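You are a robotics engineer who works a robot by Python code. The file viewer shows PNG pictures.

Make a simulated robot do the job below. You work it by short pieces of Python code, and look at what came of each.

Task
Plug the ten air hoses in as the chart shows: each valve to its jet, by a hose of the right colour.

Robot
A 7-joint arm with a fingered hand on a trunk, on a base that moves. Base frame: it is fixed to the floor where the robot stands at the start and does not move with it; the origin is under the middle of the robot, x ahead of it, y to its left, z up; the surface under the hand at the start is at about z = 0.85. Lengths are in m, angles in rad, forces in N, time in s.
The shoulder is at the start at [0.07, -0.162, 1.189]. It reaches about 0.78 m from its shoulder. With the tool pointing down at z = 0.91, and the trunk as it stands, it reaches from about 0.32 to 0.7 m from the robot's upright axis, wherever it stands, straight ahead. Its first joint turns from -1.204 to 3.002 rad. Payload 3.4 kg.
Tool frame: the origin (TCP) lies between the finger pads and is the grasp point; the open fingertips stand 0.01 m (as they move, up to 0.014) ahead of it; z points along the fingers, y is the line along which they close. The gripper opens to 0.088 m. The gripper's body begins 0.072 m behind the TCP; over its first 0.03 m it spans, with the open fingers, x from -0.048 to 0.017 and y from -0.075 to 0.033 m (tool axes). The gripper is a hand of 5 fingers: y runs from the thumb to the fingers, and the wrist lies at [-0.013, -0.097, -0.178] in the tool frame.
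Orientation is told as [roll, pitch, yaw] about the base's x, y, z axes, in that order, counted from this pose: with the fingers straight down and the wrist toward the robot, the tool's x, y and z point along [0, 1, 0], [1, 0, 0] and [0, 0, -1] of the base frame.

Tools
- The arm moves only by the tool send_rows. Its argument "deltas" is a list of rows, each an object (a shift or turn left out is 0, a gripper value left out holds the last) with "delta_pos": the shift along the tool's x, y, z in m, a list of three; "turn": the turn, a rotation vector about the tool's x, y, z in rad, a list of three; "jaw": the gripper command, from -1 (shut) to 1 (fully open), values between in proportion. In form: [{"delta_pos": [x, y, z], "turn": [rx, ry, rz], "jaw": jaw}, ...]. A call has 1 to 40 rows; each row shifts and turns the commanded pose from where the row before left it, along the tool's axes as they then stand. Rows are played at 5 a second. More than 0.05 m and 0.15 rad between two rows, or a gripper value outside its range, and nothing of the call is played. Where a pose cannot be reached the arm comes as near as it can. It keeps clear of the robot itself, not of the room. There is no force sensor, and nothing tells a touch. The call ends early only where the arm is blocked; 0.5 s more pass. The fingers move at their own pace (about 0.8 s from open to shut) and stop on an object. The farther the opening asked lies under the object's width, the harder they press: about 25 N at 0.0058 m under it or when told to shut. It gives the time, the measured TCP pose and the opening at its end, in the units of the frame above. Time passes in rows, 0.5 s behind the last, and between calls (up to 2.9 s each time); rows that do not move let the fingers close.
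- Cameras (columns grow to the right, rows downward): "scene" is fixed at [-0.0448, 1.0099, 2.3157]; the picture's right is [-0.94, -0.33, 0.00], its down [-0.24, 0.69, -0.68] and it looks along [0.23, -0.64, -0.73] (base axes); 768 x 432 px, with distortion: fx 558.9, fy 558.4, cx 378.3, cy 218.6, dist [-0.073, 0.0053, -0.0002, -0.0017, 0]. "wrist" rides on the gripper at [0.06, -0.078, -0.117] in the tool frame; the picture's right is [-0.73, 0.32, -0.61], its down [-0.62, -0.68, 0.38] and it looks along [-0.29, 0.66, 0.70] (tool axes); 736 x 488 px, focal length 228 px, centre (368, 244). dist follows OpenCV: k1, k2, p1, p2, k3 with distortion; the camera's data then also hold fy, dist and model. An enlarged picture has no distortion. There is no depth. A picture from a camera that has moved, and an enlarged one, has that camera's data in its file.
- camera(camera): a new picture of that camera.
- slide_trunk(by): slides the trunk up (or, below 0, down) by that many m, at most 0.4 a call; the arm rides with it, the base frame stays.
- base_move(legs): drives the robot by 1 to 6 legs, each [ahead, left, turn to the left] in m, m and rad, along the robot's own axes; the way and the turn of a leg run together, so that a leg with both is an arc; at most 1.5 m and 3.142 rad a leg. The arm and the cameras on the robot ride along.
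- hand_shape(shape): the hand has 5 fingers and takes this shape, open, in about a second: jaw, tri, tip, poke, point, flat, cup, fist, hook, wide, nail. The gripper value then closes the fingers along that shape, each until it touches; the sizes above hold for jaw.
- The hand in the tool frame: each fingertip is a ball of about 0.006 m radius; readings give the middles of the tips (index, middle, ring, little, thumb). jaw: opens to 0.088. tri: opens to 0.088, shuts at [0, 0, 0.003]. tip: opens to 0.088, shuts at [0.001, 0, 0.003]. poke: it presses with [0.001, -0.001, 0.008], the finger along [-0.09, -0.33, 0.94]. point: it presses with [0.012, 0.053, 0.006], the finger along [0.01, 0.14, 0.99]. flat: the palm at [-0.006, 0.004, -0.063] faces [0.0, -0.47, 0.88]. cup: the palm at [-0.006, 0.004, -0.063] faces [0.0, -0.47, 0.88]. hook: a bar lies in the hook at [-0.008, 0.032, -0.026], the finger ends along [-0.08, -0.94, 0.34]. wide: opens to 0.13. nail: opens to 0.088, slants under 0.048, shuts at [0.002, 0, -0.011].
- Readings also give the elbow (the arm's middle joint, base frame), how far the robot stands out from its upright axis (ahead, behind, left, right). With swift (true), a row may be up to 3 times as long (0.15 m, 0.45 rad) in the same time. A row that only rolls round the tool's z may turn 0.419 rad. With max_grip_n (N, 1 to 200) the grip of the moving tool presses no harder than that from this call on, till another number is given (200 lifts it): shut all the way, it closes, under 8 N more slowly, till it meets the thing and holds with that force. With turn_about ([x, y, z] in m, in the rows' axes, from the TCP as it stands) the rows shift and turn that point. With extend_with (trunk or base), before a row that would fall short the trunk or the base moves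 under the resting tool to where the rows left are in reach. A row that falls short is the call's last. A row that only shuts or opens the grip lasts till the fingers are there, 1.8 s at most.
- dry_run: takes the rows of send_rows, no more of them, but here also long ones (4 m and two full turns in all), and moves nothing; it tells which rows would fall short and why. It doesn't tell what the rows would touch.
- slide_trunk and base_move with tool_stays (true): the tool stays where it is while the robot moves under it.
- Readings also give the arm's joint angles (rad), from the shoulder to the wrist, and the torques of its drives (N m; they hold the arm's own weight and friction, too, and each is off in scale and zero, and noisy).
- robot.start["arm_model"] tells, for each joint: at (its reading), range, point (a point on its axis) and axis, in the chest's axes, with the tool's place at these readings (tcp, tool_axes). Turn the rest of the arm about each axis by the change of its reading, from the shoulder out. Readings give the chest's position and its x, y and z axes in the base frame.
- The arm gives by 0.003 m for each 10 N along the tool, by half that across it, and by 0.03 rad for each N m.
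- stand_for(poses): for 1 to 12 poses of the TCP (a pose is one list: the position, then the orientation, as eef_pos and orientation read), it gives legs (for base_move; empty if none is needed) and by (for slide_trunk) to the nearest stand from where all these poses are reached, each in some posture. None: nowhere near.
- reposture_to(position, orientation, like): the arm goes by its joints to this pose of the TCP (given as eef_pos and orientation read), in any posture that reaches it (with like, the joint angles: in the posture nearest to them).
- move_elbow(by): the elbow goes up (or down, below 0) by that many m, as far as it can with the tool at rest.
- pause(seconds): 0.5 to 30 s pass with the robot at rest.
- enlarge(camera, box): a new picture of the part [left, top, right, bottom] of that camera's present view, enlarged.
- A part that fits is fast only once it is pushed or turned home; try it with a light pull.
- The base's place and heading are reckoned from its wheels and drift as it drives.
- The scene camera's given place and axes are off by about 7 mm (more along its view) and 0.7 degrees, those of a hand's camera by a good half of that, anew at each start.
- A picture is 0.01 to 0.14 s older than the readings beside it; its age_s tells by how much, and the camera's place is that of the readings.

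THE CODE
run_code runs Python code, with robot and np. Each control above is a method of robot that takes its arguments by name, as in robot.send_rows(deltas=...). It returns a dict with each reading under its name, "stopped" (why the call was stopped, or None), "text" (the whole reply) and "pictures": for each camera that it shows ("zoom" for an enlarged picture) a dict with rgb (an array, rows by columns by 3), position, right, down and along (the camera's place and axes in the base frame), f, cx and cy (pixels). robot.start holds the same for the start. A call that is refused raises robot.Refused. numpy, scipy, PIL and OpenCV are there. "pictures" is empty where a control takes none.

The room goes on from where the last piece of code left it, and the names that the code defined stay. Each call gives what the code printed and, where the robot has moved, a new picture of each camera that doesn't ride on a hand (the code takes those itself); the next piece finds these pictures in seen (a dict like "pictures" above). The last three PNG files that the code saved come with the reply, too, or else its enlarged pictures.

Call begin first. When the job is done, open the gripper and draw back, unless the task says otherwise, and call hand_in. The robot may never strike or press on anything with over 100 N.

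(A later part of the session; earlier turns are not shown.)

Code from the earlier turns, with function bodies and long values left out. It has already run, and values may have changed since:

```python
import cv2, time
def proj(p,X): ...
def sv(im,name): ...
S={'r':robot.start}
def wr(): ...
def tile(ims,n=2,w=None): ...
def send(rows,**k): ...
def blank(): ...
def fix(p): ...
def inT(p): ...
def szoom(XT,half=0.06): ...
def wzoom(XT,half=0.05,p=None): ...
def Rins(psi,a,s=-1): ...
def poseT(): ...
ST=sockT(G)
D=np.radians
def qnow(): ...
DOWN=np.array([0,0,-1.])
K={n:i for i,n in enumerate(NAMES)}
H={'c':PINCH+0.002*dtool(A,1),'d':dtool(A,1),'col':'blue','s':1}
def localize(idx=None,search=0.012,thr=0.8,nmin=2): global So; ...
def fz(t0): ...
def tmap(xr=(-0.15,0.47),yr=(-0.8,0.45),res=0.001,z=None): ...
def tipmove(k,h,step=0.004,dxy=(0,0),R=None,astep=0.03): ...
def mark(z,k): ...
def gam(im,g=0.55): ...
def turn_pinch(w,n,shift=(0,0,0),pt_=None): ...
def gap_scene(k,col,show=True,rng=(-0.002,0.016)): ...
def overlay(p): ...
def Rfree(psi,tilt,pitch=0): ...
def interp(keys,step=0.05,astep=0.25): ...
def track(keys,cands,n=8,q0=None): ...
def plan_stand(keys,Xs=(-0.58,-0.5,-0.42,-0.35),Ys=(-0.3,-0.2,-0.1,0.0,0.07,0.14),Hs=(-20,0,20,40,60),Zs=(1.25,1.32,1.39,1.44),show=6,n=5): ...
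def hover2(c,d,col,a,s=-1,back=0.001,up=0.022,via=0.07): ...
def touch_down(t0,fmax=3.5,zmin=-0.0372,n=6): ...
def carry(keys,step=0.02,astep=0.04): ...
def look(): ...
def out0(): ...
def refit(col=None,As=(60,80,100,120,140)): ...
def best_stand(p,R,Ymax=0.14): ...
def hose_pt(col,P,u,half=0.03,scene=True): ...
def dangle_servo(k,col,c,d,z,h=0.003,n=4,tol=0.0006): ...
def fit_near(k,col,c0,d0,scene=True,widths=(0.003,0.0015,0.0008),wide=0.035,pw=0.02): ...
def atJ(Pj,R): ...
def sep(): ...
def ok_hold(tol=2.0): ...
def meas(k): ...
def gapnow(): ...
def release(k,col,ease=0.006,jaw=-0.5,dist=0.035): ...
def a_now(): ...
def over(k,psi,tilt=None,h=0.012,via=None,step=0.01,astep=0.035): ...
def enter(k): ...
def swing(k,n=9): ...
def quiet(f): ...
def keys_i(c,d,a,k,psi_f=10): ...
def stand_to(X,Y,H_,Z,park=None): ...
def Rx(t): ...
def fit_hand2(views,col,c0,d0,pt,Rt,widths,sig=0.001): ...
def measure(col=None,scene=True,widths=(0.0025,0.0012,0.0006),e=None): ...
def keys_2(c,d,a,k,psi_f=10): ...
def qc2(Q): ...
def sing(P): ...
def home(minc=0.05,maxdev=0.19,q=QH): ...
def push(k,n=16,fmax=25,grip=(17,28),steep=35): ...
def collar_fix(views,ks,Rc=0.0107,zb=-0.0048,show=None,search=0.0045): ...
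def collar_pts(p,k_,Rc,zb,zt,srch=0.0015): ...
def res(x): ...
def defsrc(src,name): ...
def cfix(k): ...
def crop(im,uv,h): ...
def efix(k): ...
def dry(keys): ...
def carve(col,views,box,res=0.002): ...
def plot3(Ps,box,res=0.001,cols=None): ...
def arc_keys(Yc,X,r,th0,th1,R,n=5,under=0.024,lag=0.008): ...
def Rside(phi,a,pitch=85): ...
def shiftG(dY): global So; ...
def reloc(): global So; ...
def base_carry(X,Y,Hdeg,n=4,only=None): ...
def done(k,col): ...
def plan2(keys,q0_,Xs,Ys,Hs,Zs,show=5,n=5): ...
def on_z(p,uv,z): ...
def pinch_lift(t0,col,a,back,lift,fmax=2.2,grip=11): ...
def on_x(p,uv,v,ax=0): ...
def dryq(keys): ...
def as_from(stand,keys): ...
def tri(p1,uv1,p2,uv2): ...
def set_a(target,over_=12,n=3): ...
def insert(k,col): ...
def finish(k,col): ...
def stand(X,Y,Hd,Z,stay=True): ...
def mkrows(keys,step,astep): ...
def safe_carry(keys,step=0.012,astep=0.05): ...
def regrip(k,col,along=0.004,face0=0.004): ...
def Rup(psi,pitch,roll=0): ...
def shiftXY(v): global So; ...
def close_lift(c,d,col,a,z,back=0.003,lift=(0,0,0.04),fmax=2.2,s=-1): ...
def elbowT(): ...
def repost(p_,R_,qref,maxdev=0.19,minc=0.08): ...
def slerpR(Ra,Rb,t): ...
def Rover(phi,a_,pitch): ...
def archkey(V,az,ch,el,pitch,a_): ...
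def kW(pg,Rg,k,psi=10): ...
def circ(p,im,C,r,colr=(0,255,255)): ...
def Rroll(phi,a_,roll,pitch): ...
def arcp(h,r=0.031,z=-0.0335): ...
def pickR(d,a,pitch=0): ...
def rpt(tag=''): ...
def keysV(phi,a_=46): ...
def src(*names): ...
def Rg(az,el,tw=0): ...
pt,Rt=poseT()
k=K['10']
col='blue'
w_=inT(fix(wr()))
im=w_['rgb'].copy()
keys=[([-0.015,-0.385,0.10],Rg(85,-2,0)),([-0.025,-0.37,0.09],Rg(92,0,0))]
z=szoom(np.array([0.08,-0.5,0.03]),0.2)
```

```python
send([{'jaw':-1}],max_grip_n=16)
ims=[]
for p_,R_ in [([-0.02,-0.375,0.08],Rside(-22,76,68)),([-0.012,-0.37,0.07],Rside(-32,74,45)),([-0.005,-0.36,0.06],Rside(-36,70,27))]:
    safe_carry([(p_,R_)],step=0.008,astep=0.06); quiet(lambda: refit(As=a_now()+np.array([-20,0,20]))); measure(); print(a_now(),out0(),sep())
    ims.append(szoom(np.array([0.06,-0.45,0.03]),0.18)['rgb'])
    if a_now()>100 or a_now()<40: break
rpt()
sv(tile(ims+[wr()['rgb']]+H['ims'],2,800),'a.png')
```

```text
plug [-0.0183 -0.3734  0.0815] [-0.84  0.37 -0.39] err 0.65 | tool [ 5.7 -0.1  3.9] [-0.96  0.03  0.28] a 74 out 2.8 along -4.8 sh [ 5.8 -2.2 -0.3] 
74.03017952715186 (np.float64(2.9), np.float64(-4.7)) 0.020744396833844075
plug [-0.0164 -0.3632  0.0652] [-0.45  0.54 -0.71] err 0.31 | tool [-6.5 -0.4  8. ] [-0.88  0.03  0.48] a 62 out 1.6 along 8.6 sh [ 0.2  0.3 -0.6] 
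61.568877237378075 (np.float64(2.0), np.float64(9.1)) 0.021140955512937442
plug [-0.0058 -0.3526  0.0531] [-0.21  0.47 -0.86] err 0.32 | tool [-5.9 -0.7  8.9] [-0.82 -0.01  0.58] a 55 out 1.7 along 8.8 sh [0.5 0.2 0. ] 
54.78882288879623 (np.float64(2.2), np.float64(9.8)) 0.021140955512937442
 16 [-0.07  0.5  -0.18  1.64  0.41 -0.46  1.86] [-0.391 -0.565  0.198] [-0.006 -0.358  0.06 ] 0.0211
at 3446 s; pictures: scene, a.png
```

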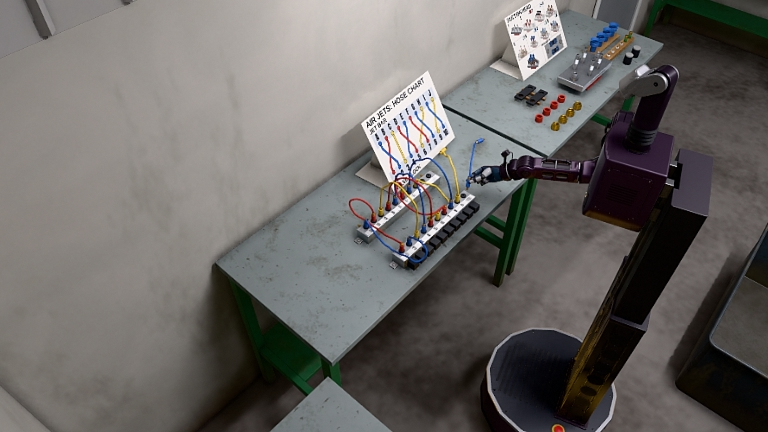

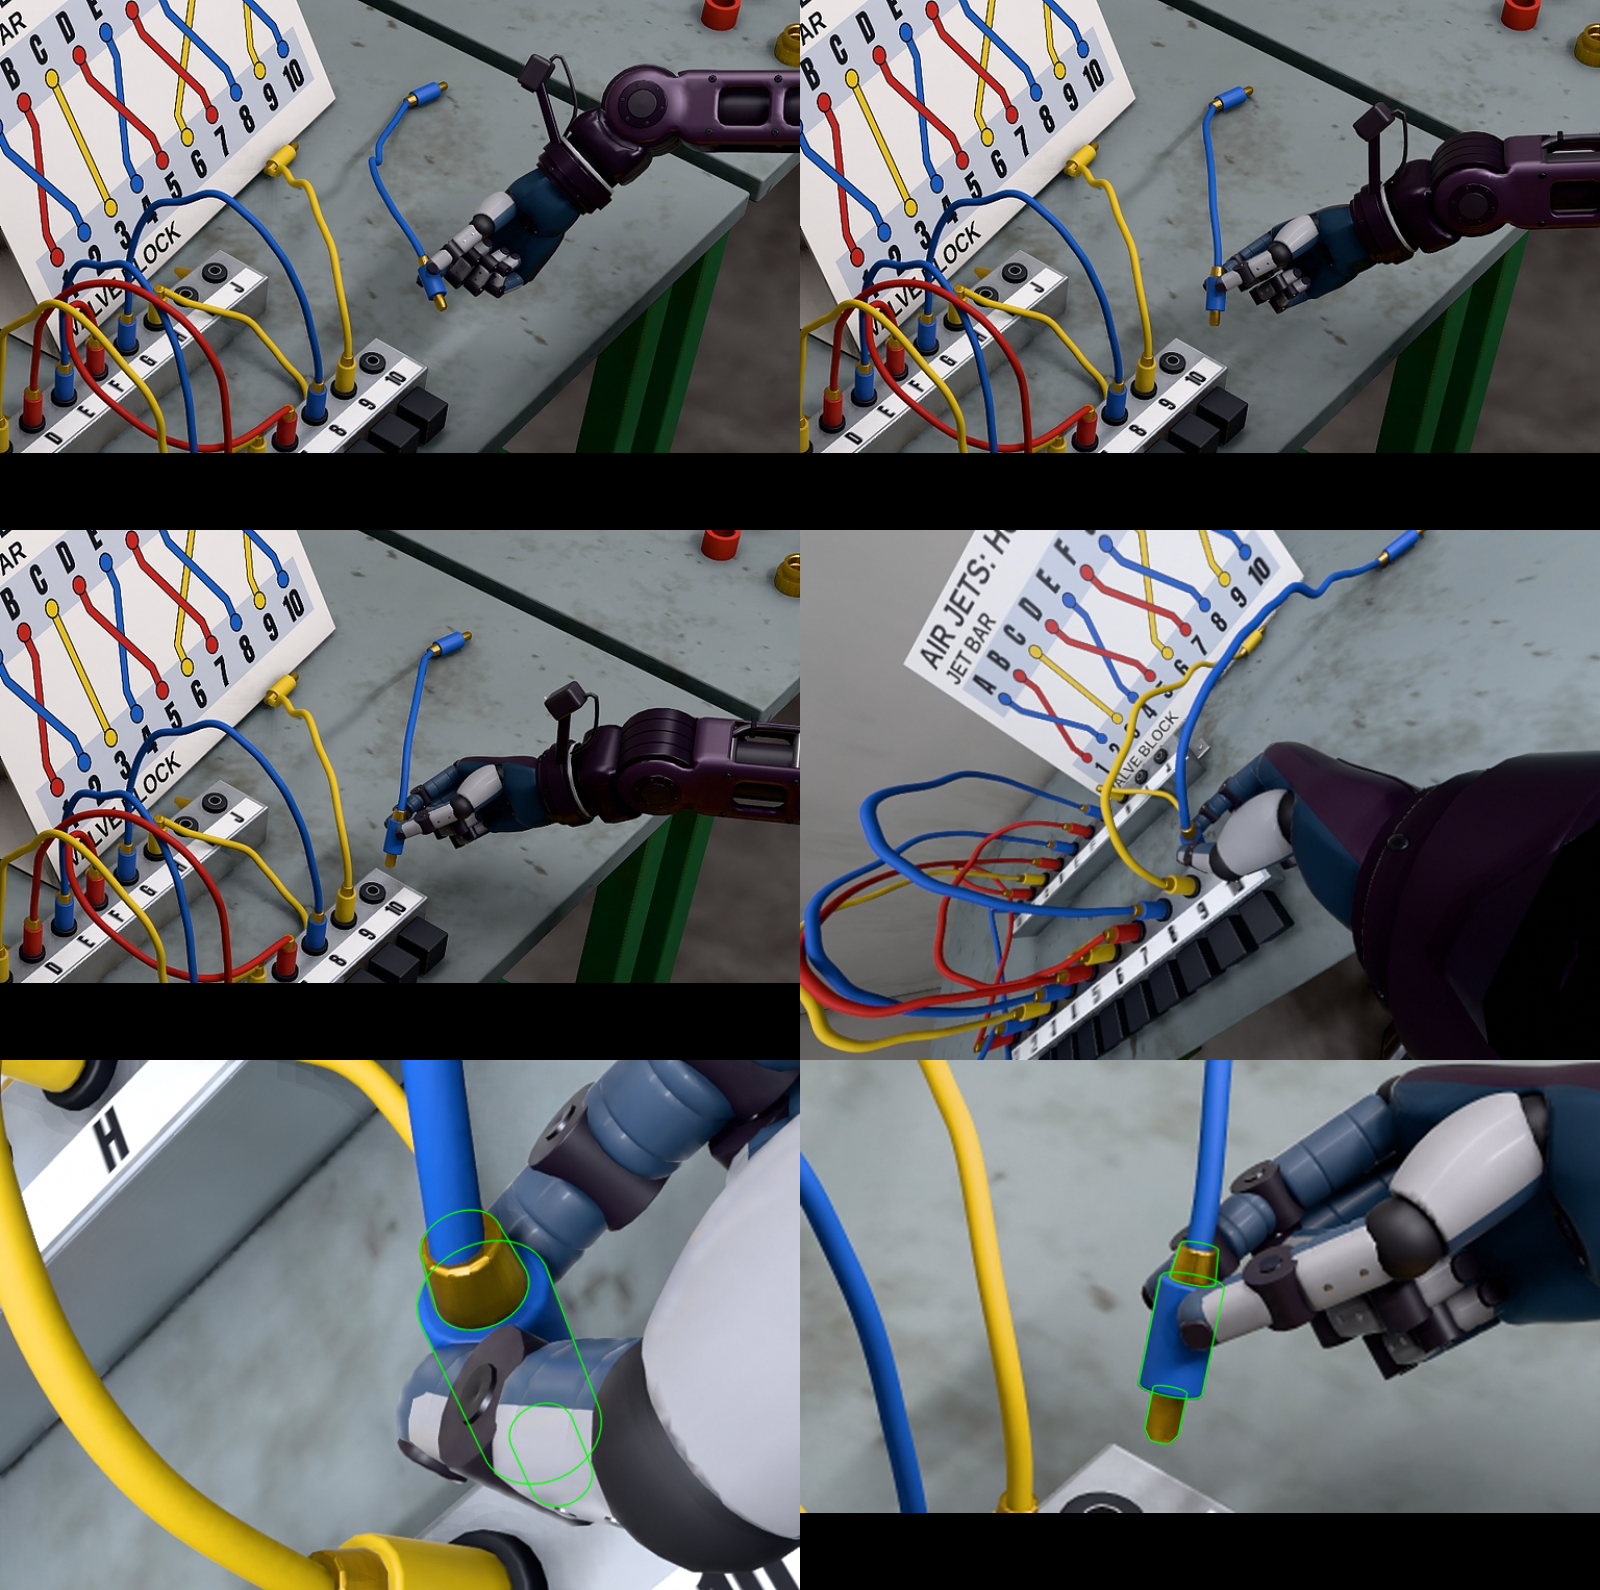

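```python
tipmove(k,0.008,R=Rside(-42,57,18),step=0.006,astep=0.05)
quiet(lambda: refit(As=a_now()+np.array([-12,0,12]))); tp=meas(k); print(a_now(),out0(),sep())
ims=list(H['ims'])
if a_now()<72 and H['err']<0.5:
    tp=enter(k); print(tp.round(4),a_now(),out0())
sv(tile(ims+H['ims'],2,800),'a.png')
```

```text
plug [ 0.0048 -0.3424  0.0281] [-0.18  0.29 -0.94] err 0.36 | tool [-5.4 -1.2  9.1] [-0.78 -0.03  0.62] a 52 out 1.6 along 8.6 sh [0.1 0.  0. ] e
   tip ball [0.9 3.5 7.9] tilt 20.2 gap 15.9 tips [[2.4, 9.1, 3.0], [1.1, -12.0, 3.2]]
51.66015943081701 (np.float64(2.4), np.float64(10.2)) 0.021140955512937442
plug [ 0.0049 -0.346   0.0271] [-0.12  0.35 -0.93] err 0.37 | tool [-5.  -1.   9.7] [-0.73 -0.02  0.68] a 47 out 1.6 along 8.8 sh [-0.8  0.2 -0.7] e
   tip ball [2.3 1.  7.1] tilt 21.4 gap 15.0 tips [[2.4, 9.1, 3.0], [1.1, -12.0, 3.2]]
plug [ 0.0033 -0.3483  0.0247] [-0.06  0.39 -0.92] err 0.42 | tool [-6.4 -0.6 10.3] [-0.68 -0.01  0.73] a 43 out 0.4 along 10.2 sh [ 0.   0.1 -0.2] e
   tip ball [ 2.1 -0.3  4.9] tilt 23.1 gap 12.8 tips [[0.7, 9.0, 2.9], [-3.5, -12.2, 2.0]]
plug [ 0.0016 -0.346   0.0259] [-0.04  0.44 -0.9 ] err 0.39 | tool [-5.5 -0.8 10.6] [-0.64 -0.04  0.76] a 40 out 0.8 along 9.9 sh [ 0.  -0.  -0.1] e
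   tip ball [0.7 3.  6.6] tilt 26.0 gap 14.2 tips [[0.7, 9.0, 2.9], [0.4, -12.4, 3.0]]
plug [ 0.0005 -0.3493  0.0201] [ 0.    0.47 -0.88] err 0.41 | tool [-5.4 -0.6 10.9] [-0.6  -0.03  0.8 ] a 37 out 0.4 along 10.2 sh [0.2 0.2 0. ] e
   tip ball [0.6 0.4 1. ] tilt 27.8 gap 8.6 tips [[0.7, 9.0, 2.9], [-0.6, -12.5, 3.2]]
fz -0.1
plug [-0.0003 -0.3498  0.0194] [ 0.03  0.48 -0.88] err 0.41 | tool [-5.1 -0.5 11. ] [-0.57 -0.02  0.82] a 35 out 0.4 along 10.1 sh [-0.   0.1 -0.1] e
   tip ball [0.4 0.2 0.6] tilt 28.9 gap 8.0 tips [[0.7, 9.0, 2.9], [-0.6, -12.5, 3.2]]
fz 1.2
plug [-0.0008 -0.3506  0.0185] [ 0.05  0.47 -0.88] err 0.42 | tool [-5.  -0.5 10.8] [-0.57 -0.    0.82] a 35 out 0.4 along 9.9 sh [ 0.1  0.1 -0.1] e
   tip ball [ 0.2 -0.9 -0.5] tilt 28.2 gap 7.0 tips [[0.7, 9.0, 2.9], [-0.6, -12.3, 3.4]]
fz 1.0
[ 0.0002 -0.0009 -0.0005] 34.87392789399651 (np.float64(0.5), np.float64(10.6))
at 3460 s; pictures: scene, a.png
```

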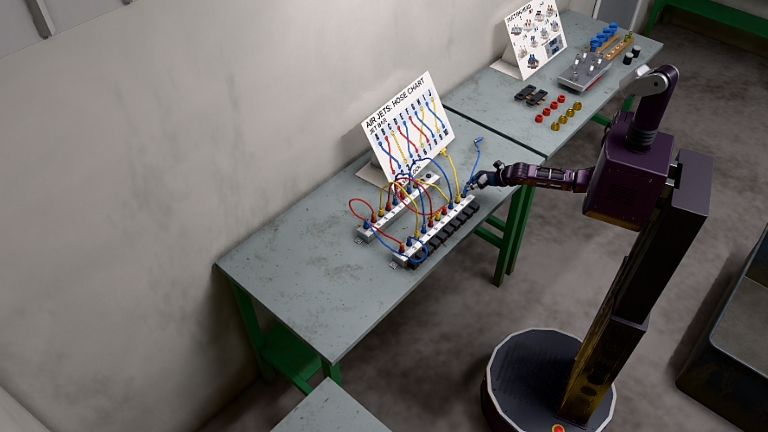

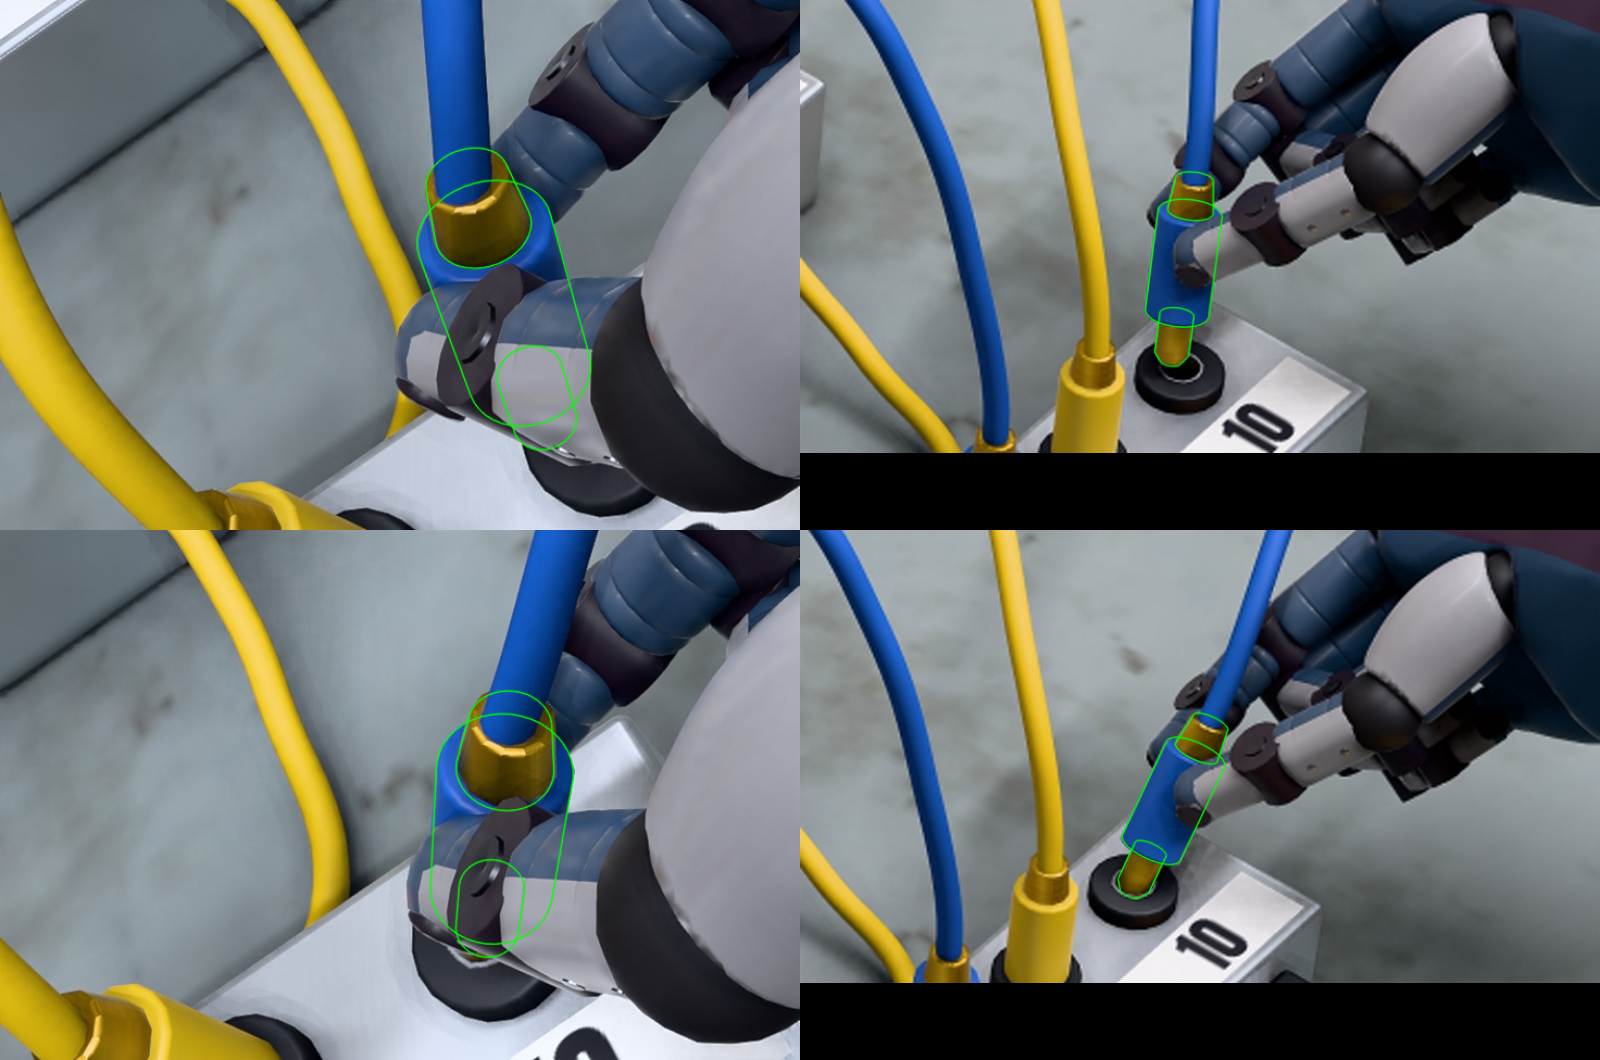

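```python
def erect(k,frac,press=0.0005,n=5):
    d_=H['dw']; ax=np.cross(d_,DOWN); ang=np.arcsin(np.linalg.norm(ax)); ax/=np.linalg.norm(ax)
    tp=H['cw']+0.0215*d_-ST[k]
    turn_pinch(ax*ang*frac,n,shift=(-tp[0]*0.5,-tp[1]*0.5,-press),pt_=H['c']+0.0215*H['d']); tp=meas(k); print('fz %.1f'%fz(S['t0'])); return tp
tp=erect(k,0.5,0.0003); ims=list(H['ims'])
if np.linalg.norm(tp[:2])<0.003: tp=erect(k,1.0,0.0005)
sv(tile(ims+H['ims'],2,800),'a.png')
```

```text
plug [-0.     -0.3456  0.0213] [ 0.02  0.2  -0.98] err 0.44 | tool [-4.9 -0.3 10. ] [-0.6   0.03  0.8 ] a 37 out 0.3 along 9.2 sh [-0.1 -0.2 -0.1] e
   tip ball [ 0.5 -1.5  0.2] tilt 11.7 gap 8.5 tips [[0.7, 9.0, 2.9], [-0.6, -12.3, 3.4]]
fz 2.2
plug [ 0.0005 -0.3391  0.0216] [-0.   -0.06 -1.  ] err 0.48 | tool [-5.1 -0.6  8.8] [-0.63  0.07  0.77] a 39 out -0.2 along 8.2 sh [-0.1 -0.8  0.2] e
   tip ball [ 0.4 -0.7  0.1] tilt 3.3 gap 8.6 tips [[0.7, 9.0, 2.9], [-0.7, -12.0, 2.3]]
fz 1.9
at 3463 s; pictures: scene, a.png
```

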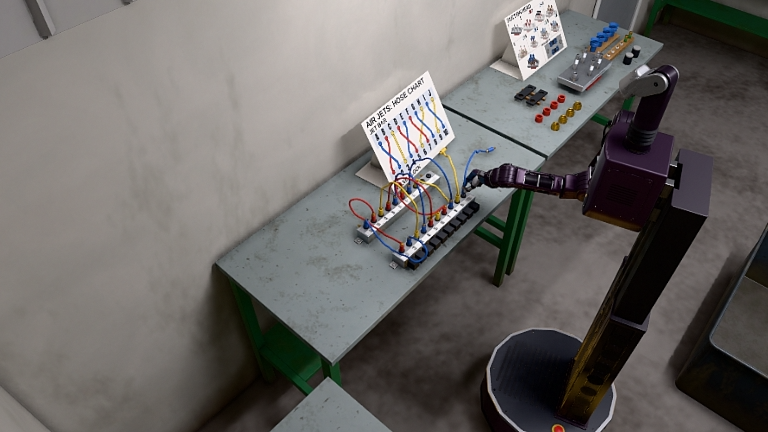

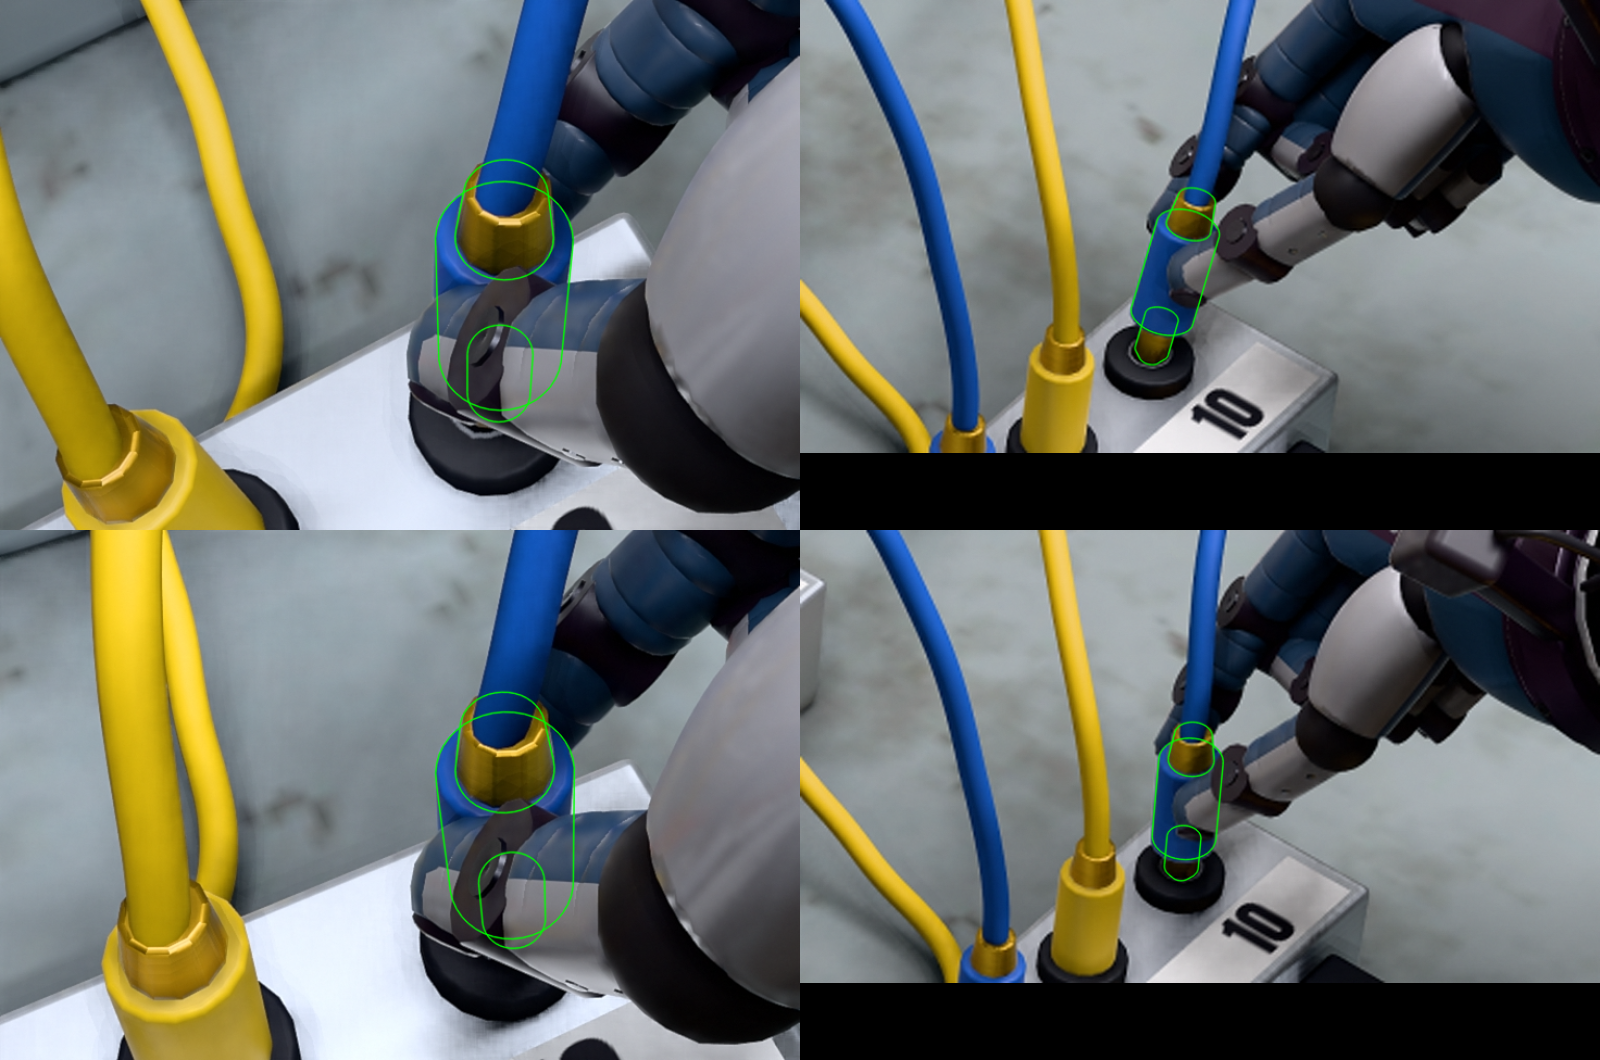

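```python
ok=push(k,grip=(17,26),steep=40); print(ok)
sv(tile(H['ims'],2,800),'a.png')
```

```text
gap 8.0 top [0.8 0.2] [-0.011 -0.049] out 0.0 along 8.7 fz 4.8 tcp z 0.0314 hand 37 err 0.48
   gap 6.8 top [-0.1  0.1] [ 0.009 -0.024] out -0.1 along 8.0 fz 3.6 tcp z 0.0297 hand 37 err 0.52
   gap 6.3 top [-0.1 -0.3] [ 0.011 -0.007] out 0.2 along 7.8 fz 6.1 tcp z 0.0281 hand 37 err 0.49
   gap 5.4 top [ 0.1 -0.5] [ 0.011 -0.015] out 0.4 along 7.9 fz 7.3 tcp z 0.0270 hand 37 err 0.48
   gap 4.8 top [-0.2 -0.7] [0.021 0.   ] out 0.5 along 7.8 fz 10.0 tcp z 0.0267 hand 37 err 0.48
   gap 4.5 top [-0.1 -0.7] [0.016 0.001] out 0.5 along 7.7 fz 10.2 tcp z 0.0263 hand 37 err 0.48
   gap 4.1 top [0.  0.5] [ 0.006 -0.035] out 0.5 along 7.2 fz 12.0 tcp z 0.0249 hand 37 err 0.48
   gap 3.6 top [-0.1 -0.1] [ 0.015 -0.017] out 0.6 along 7.3 fz 14.9 tcp z 0.0244 hand 37 err 0.49
   gap 0.3 top [0.1 0. ] [ 0.001 -0.004] out 0.9 along 7.1 fz 10.1 tcp z 0.0230 hand 37 err 0.48
True
at 3471 s; pictures: scene, a.png
```

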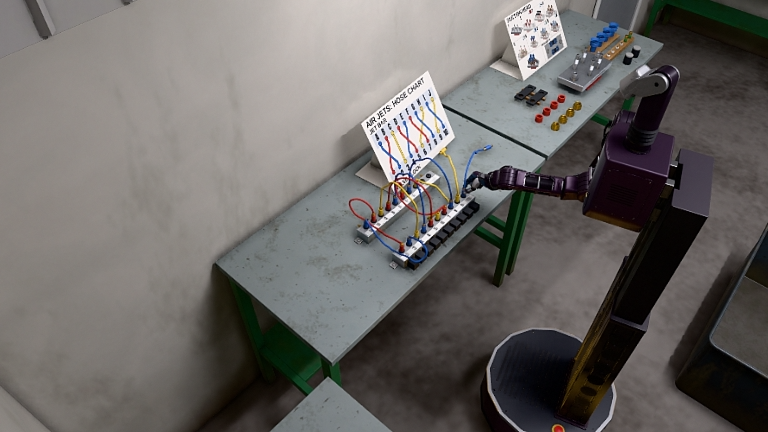

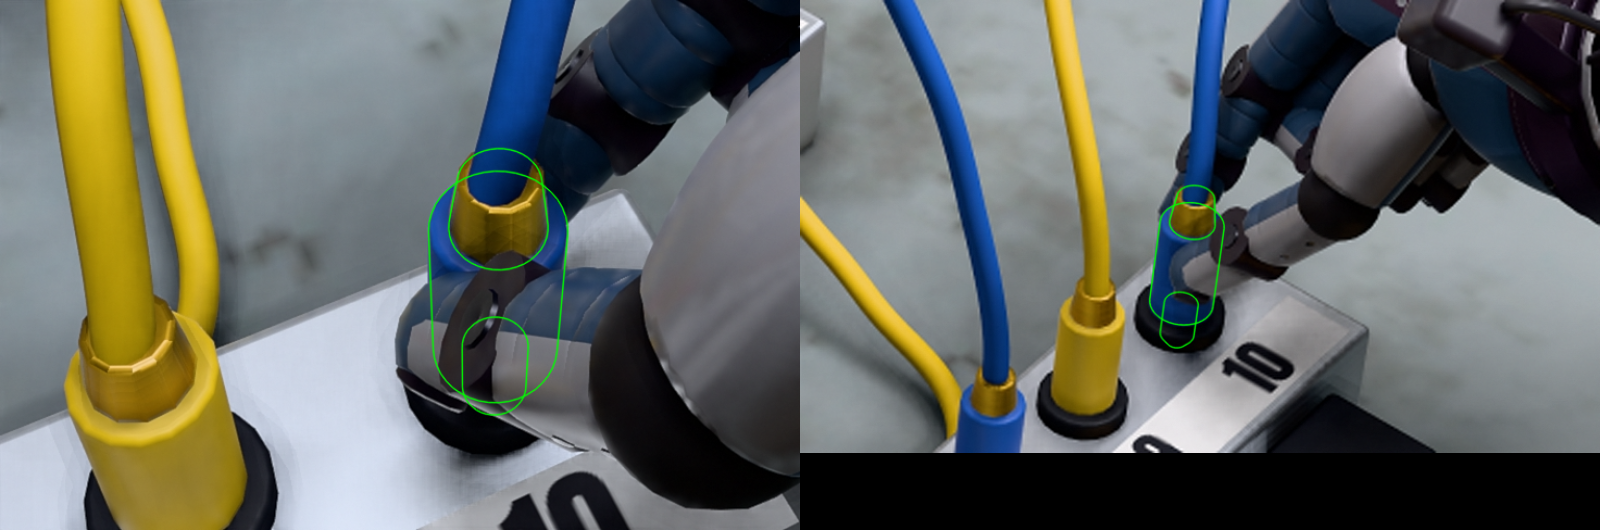

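```python
print(finish(k,col)); done(k,col); rpt()
```

```text
fz 0.1
10 gap -1.4 mm tilt [-1.1  0. ] xy [ 0.6 -0.4] fit 0.41
10 collar gap 0.4 score 0.64 dx -1
(np.float64(-0.0013646319653142778), np.float64(0.0003999999999999993))
 16 [-0.03  0.34 -0.22  1.86 -0.24 -1.09  1.7 ] [-0.396 -0.514  0.179] [-0.024 -0.367  0.057] 0.0358
at 3476 s; pictures: scene, a.png
```

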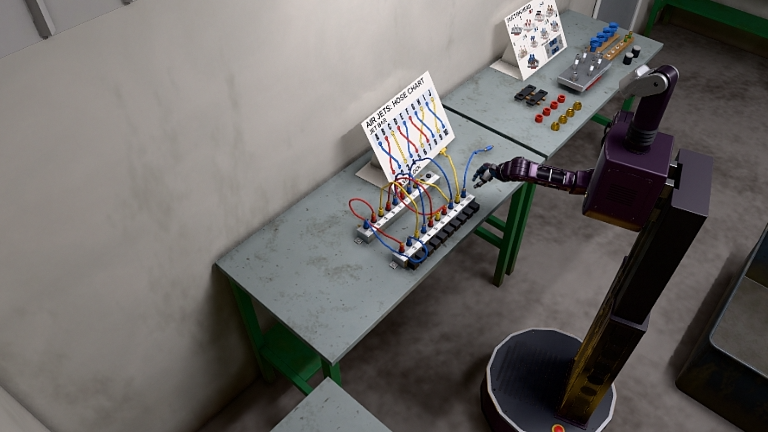

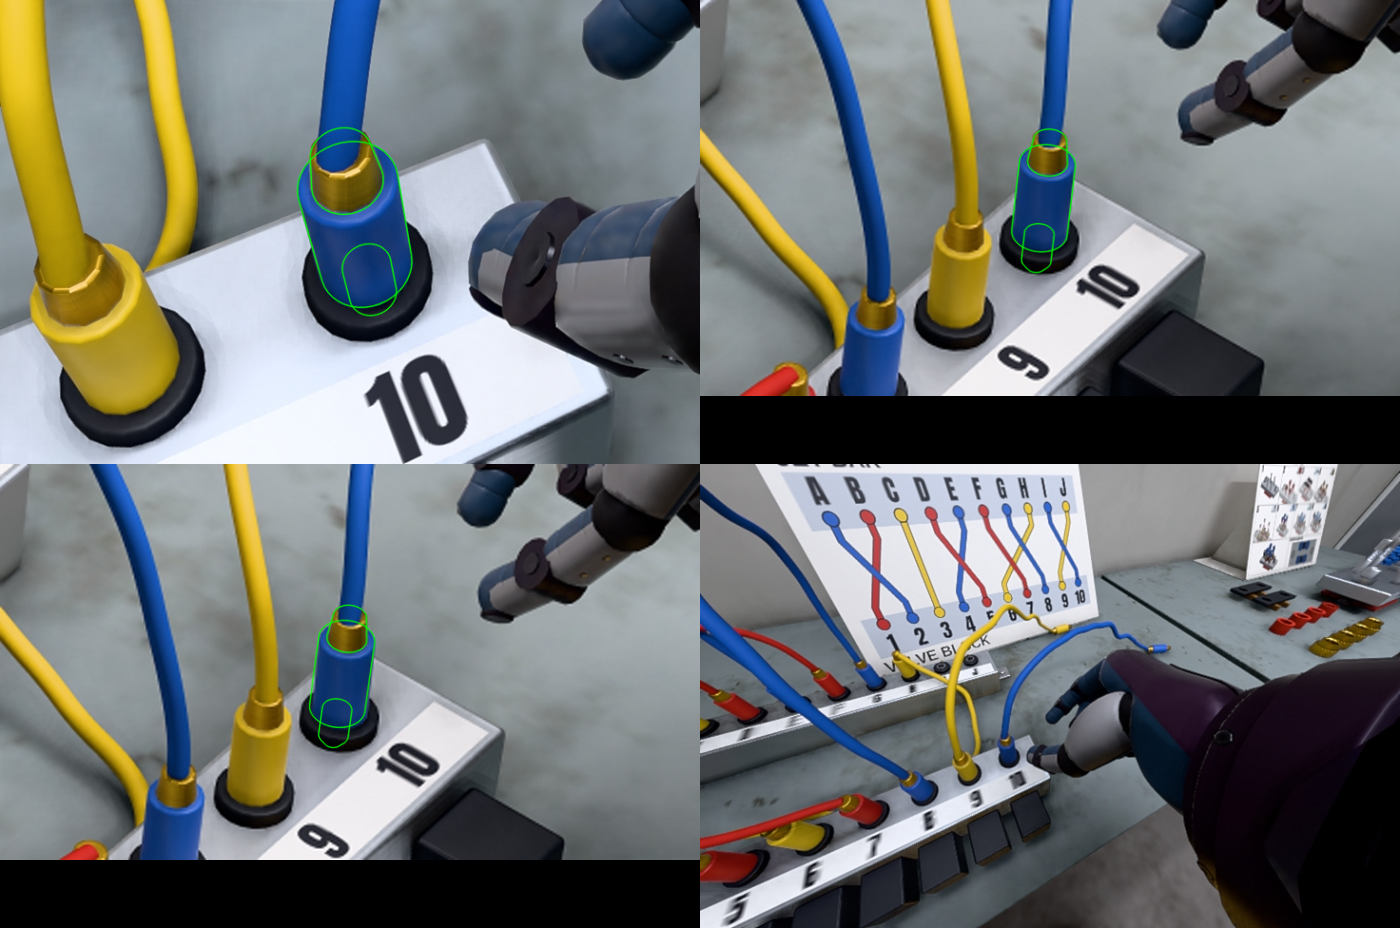

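```python
pt,Rt=poseT()
safe_carry([(pt+[-0.04,-0.03,0.04],None),([-0.08,-0.44,0.22],Rins(D(-25),D(20))),([-0.03,-0.48,0.27],Rins(D(0),D(0)))],step=0.025,astep=0.1); rpt()
m=tmap((-0.12,0.36),(-0.78,-0.2),0.0006)
sv(m,'b.png'); sv(tile([szoom(np.array([0.1,-0.5,0.03]),0.2)['rgb'],wr()['rgb']],2,900),'a.png')
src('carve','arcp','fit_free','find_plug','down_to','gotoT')
```

```text
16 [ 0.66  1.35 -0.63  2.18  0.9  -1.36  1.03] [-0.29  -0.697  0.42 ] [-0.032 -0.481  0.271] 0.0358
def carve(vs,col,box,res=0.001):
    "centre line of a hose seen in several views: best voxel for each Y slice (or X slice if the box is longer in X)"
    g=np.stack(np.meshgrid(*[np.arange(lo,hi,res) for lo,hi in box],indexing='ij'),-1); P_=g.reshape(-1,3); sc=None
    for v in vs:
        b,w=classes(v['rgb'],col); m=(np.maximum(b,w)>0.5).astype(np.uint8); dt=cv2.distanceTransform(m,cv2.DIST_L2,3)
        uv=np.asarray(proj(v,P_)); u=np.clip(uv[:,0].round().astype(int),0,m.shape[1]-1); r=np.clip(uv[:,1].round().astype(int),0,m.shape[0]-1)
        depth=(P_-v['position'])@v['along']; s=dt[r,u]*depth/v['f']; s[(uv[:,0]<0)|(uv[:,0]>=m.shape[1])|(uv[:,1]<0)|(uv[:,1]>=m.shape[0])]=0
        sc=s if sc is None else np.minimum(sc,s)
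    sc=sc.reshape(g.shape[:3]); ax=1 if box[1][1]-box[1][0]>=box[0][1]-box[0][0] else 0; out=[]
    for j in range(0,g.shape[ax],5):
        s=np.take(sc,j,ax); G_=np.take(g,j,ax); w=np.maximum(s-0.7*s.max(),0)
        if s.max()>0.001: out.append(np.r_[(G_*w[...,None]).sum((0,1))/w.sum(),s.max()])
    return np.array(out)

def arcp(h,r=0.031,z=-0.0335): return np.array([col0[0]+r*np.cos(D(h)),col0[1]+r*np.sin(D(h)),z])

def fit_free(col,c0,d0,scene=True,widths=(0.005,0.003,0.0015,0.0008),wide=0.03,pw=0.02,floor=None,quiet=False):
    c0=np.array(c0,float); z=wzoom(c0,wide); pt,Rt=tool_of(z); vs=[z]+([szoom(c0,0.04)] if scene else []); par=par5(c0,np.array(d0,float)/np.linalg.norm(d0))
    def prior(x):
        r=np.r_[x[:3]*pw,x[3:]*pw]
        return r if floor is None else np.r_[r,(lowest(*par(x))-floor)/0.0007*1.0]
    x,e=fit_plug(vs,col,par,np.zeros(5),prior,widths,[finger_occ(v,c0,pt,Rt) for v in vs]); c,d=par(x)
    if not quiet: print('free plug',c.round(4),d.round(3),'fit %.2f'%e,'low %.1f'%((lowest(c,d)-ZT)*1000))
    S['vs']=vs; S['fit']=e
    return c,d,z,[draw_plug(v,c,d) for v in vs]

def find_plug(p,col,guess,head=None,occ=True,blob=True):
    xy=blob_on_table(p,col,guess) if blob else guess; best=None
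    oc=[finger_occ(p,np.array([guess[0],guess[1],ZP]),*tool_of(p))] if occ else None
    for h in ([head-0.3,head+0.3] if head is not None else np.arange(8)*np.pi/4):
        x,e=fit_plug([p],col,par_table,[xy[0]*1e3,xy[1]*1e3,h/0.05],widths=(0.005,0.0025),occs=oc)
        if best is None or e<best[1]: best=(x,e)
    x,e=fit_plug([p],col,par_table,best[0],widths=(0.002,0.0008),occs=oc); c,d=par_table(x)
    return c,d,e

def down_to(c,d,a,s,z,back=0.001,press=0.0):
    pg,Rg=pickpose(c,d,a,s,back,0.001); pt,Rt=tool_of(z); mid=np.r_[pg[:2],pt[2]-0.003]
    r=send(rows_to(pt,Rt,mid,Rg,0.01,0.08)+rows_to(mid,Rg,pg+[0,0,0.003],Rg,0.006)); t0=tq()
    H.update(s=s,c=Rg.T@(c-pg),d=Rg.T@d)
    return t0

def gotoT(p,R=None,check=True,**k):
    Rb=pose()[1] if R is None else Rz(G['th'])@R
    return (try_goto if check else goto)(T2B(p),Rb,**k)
at 3480 s; pictures: scene, b.png, a.png
```

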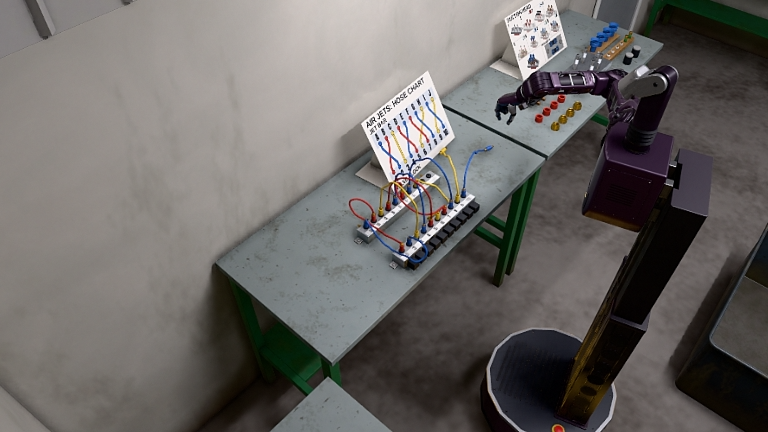

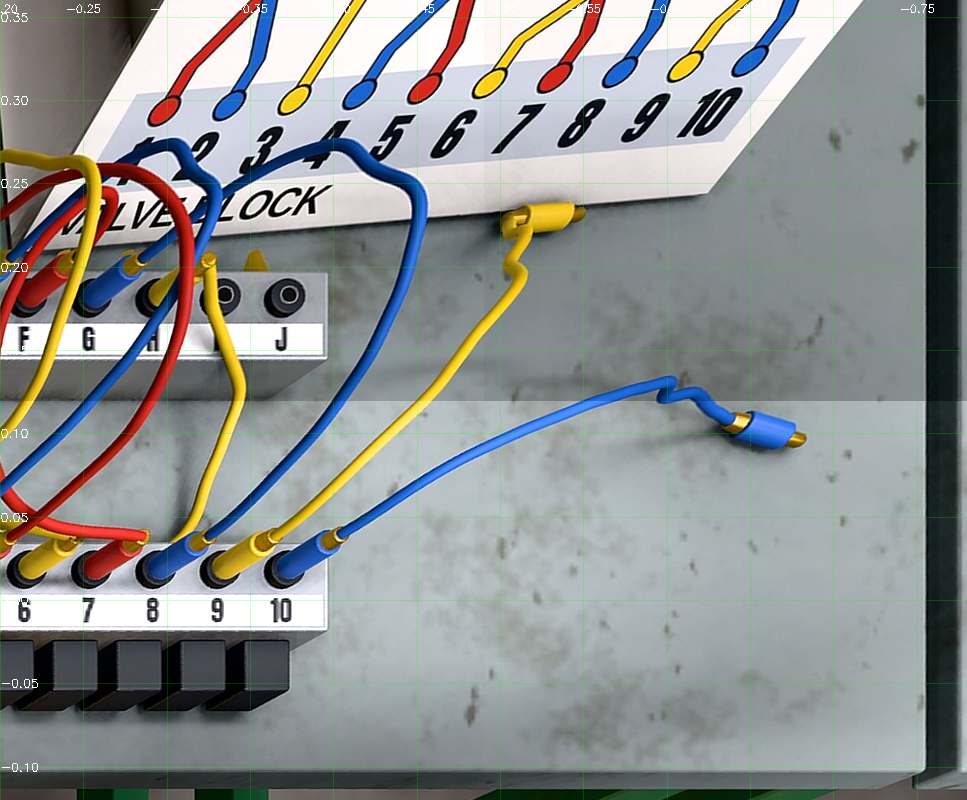

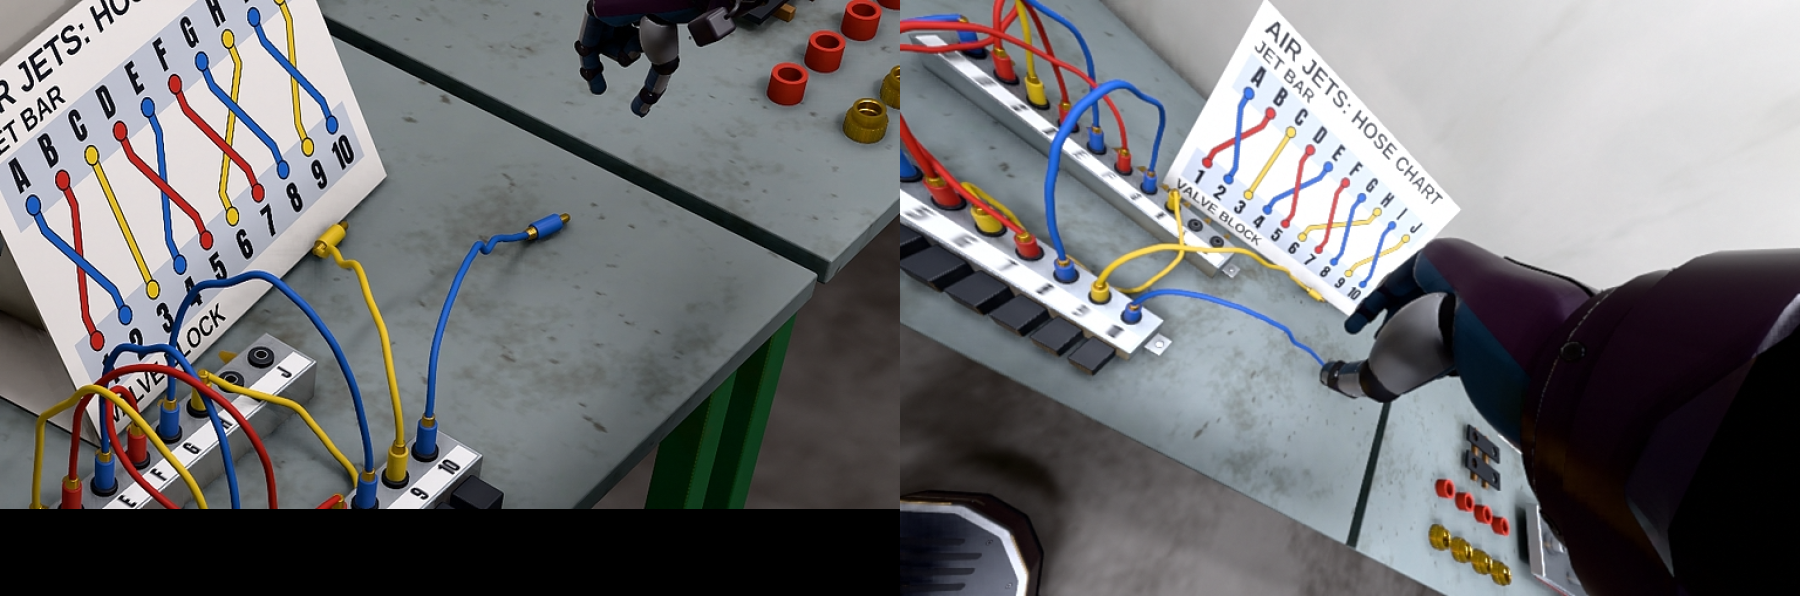

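```python
safe_carry([([0.03,-0.54,0.24],Rins(D(5),D(0)))],step=0.025,astep=0.1)
p=localize(search=0.015)
vs=[szoom(np.array([0.1,-0.47,0.03]),0.15),inT(fix(wr()))]
vw=wzoom(np.array([0.12,-0.43,0.03]),0.13)
Y_=carve([vs[0],vw],'yellow',[(0.0,0.24),(-0.52,-0.33),(-0.04,0.16)],res=0.0015); print(Y_.round(3))
B_=carve([vs[0],vs[1]],'blue',[(-0.02,0.14),(-0.62,-0.36),(-0.04,0.16)],res=0.0015); print(B_[::2].round(3))
ims=[]
for v in (vs[0],vw):
    im=v['rgb'].copy()
    for q_ in list(Y_)+list(B_):
        u=proj(v,q_[:3])[0]; cv2.circle(im,(int(u[0]),int(u[1])),2,(255,0,255),-1)
    ims.append(im)
sv(tile(ims,2,900),'a.png')
```

```text
too few 1
[[ 0.038 -0.345  0.036  0.002]
 [ 0.045 -0.342  0.064  0.003]
 [ 0.052 -0.346  0.077  0.003]
 [ 0.06  -0.35   0.084  0.003]
 [ 0.068 -0.354  0.088  0.003]
 [ 0.075 -0.356  0.094  0.003]
 [ 0.082 -0.345  0.13   0.003]
 [ 0.09  -0.369  0.092  0.003]
 [ 0.098 -0.376  0.094  0.003]
 [ 0.105 -0.382  0.091  0.003]
 [ 0.112 -0.388  0.088  0.003]
 [ 0.12  -0.392  0.082  0.003]
 [ 0.128 -0.399  0.073  0.003]
 [ 0.135 -0.406  0.064  0.003]
 [ 0.143 -0.415  0.056  0.003]
 [ 0.15  -0.423  0.049  0.003]
 [ 0.158 -0.43   0.046  0.003]
 [ 0.165 -0.436  0.042  0.003]
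 [ 0.173 -0.443  0.037  0.003]
 [ 0.18  -0.451  0.027  0.003]
 [ 0.187 -0.464  0.018  0.003]
 [ 0.195 -0.455  0.004  0.004]
 [ 0.202 -0.485 -0.     0.004]
 [ 0.21  -0.505 -0.009  0.005]
 [ 0.217 -0.515 -0.019  0.007]
 [ 0.225 -0.516 -0.029  0.007]
 [ 0.233 -0.518 -0.039  0.006]]
[[ 0.108 -0.62  -0.029  0.003]
 [ 0.106 -0.605 -0.02   0.003]
 [ 0.103 -0.59  -0.009  0.002]
 [ 0.103 -0.575 -0.005  0.003]
 [ 0.098 -0.56   0.004  0.003]
 [ 0.114 -0.545 -0.035  0.003]
 [ 0.103 -0.53  -0.018  0.003]
 [ 0.093 -0.515  0.005  0.003]
 [ 0.076 -0.5    0.05   0.003]
 [ 0.067 -0.485  0.069  0.002]
 [ 0.06  -0.47   0.079  0.002]
 [ 0.05  -0.455  0.094  0.003]
 [ 0.091 -0.44  -0.006  0.003]
 [ 0.083 -0.425  0.001  0.003]
 [ 0.092 -0.41   0.021  0.003]
 [ 0.099 -0.395  0.041  0.003]
 [ 0.084 -0.38   0.061  0.003]
 [ 0.089 -0.365  0.024  0.003]]
at 3481 s; pictures: scene, a.png
```

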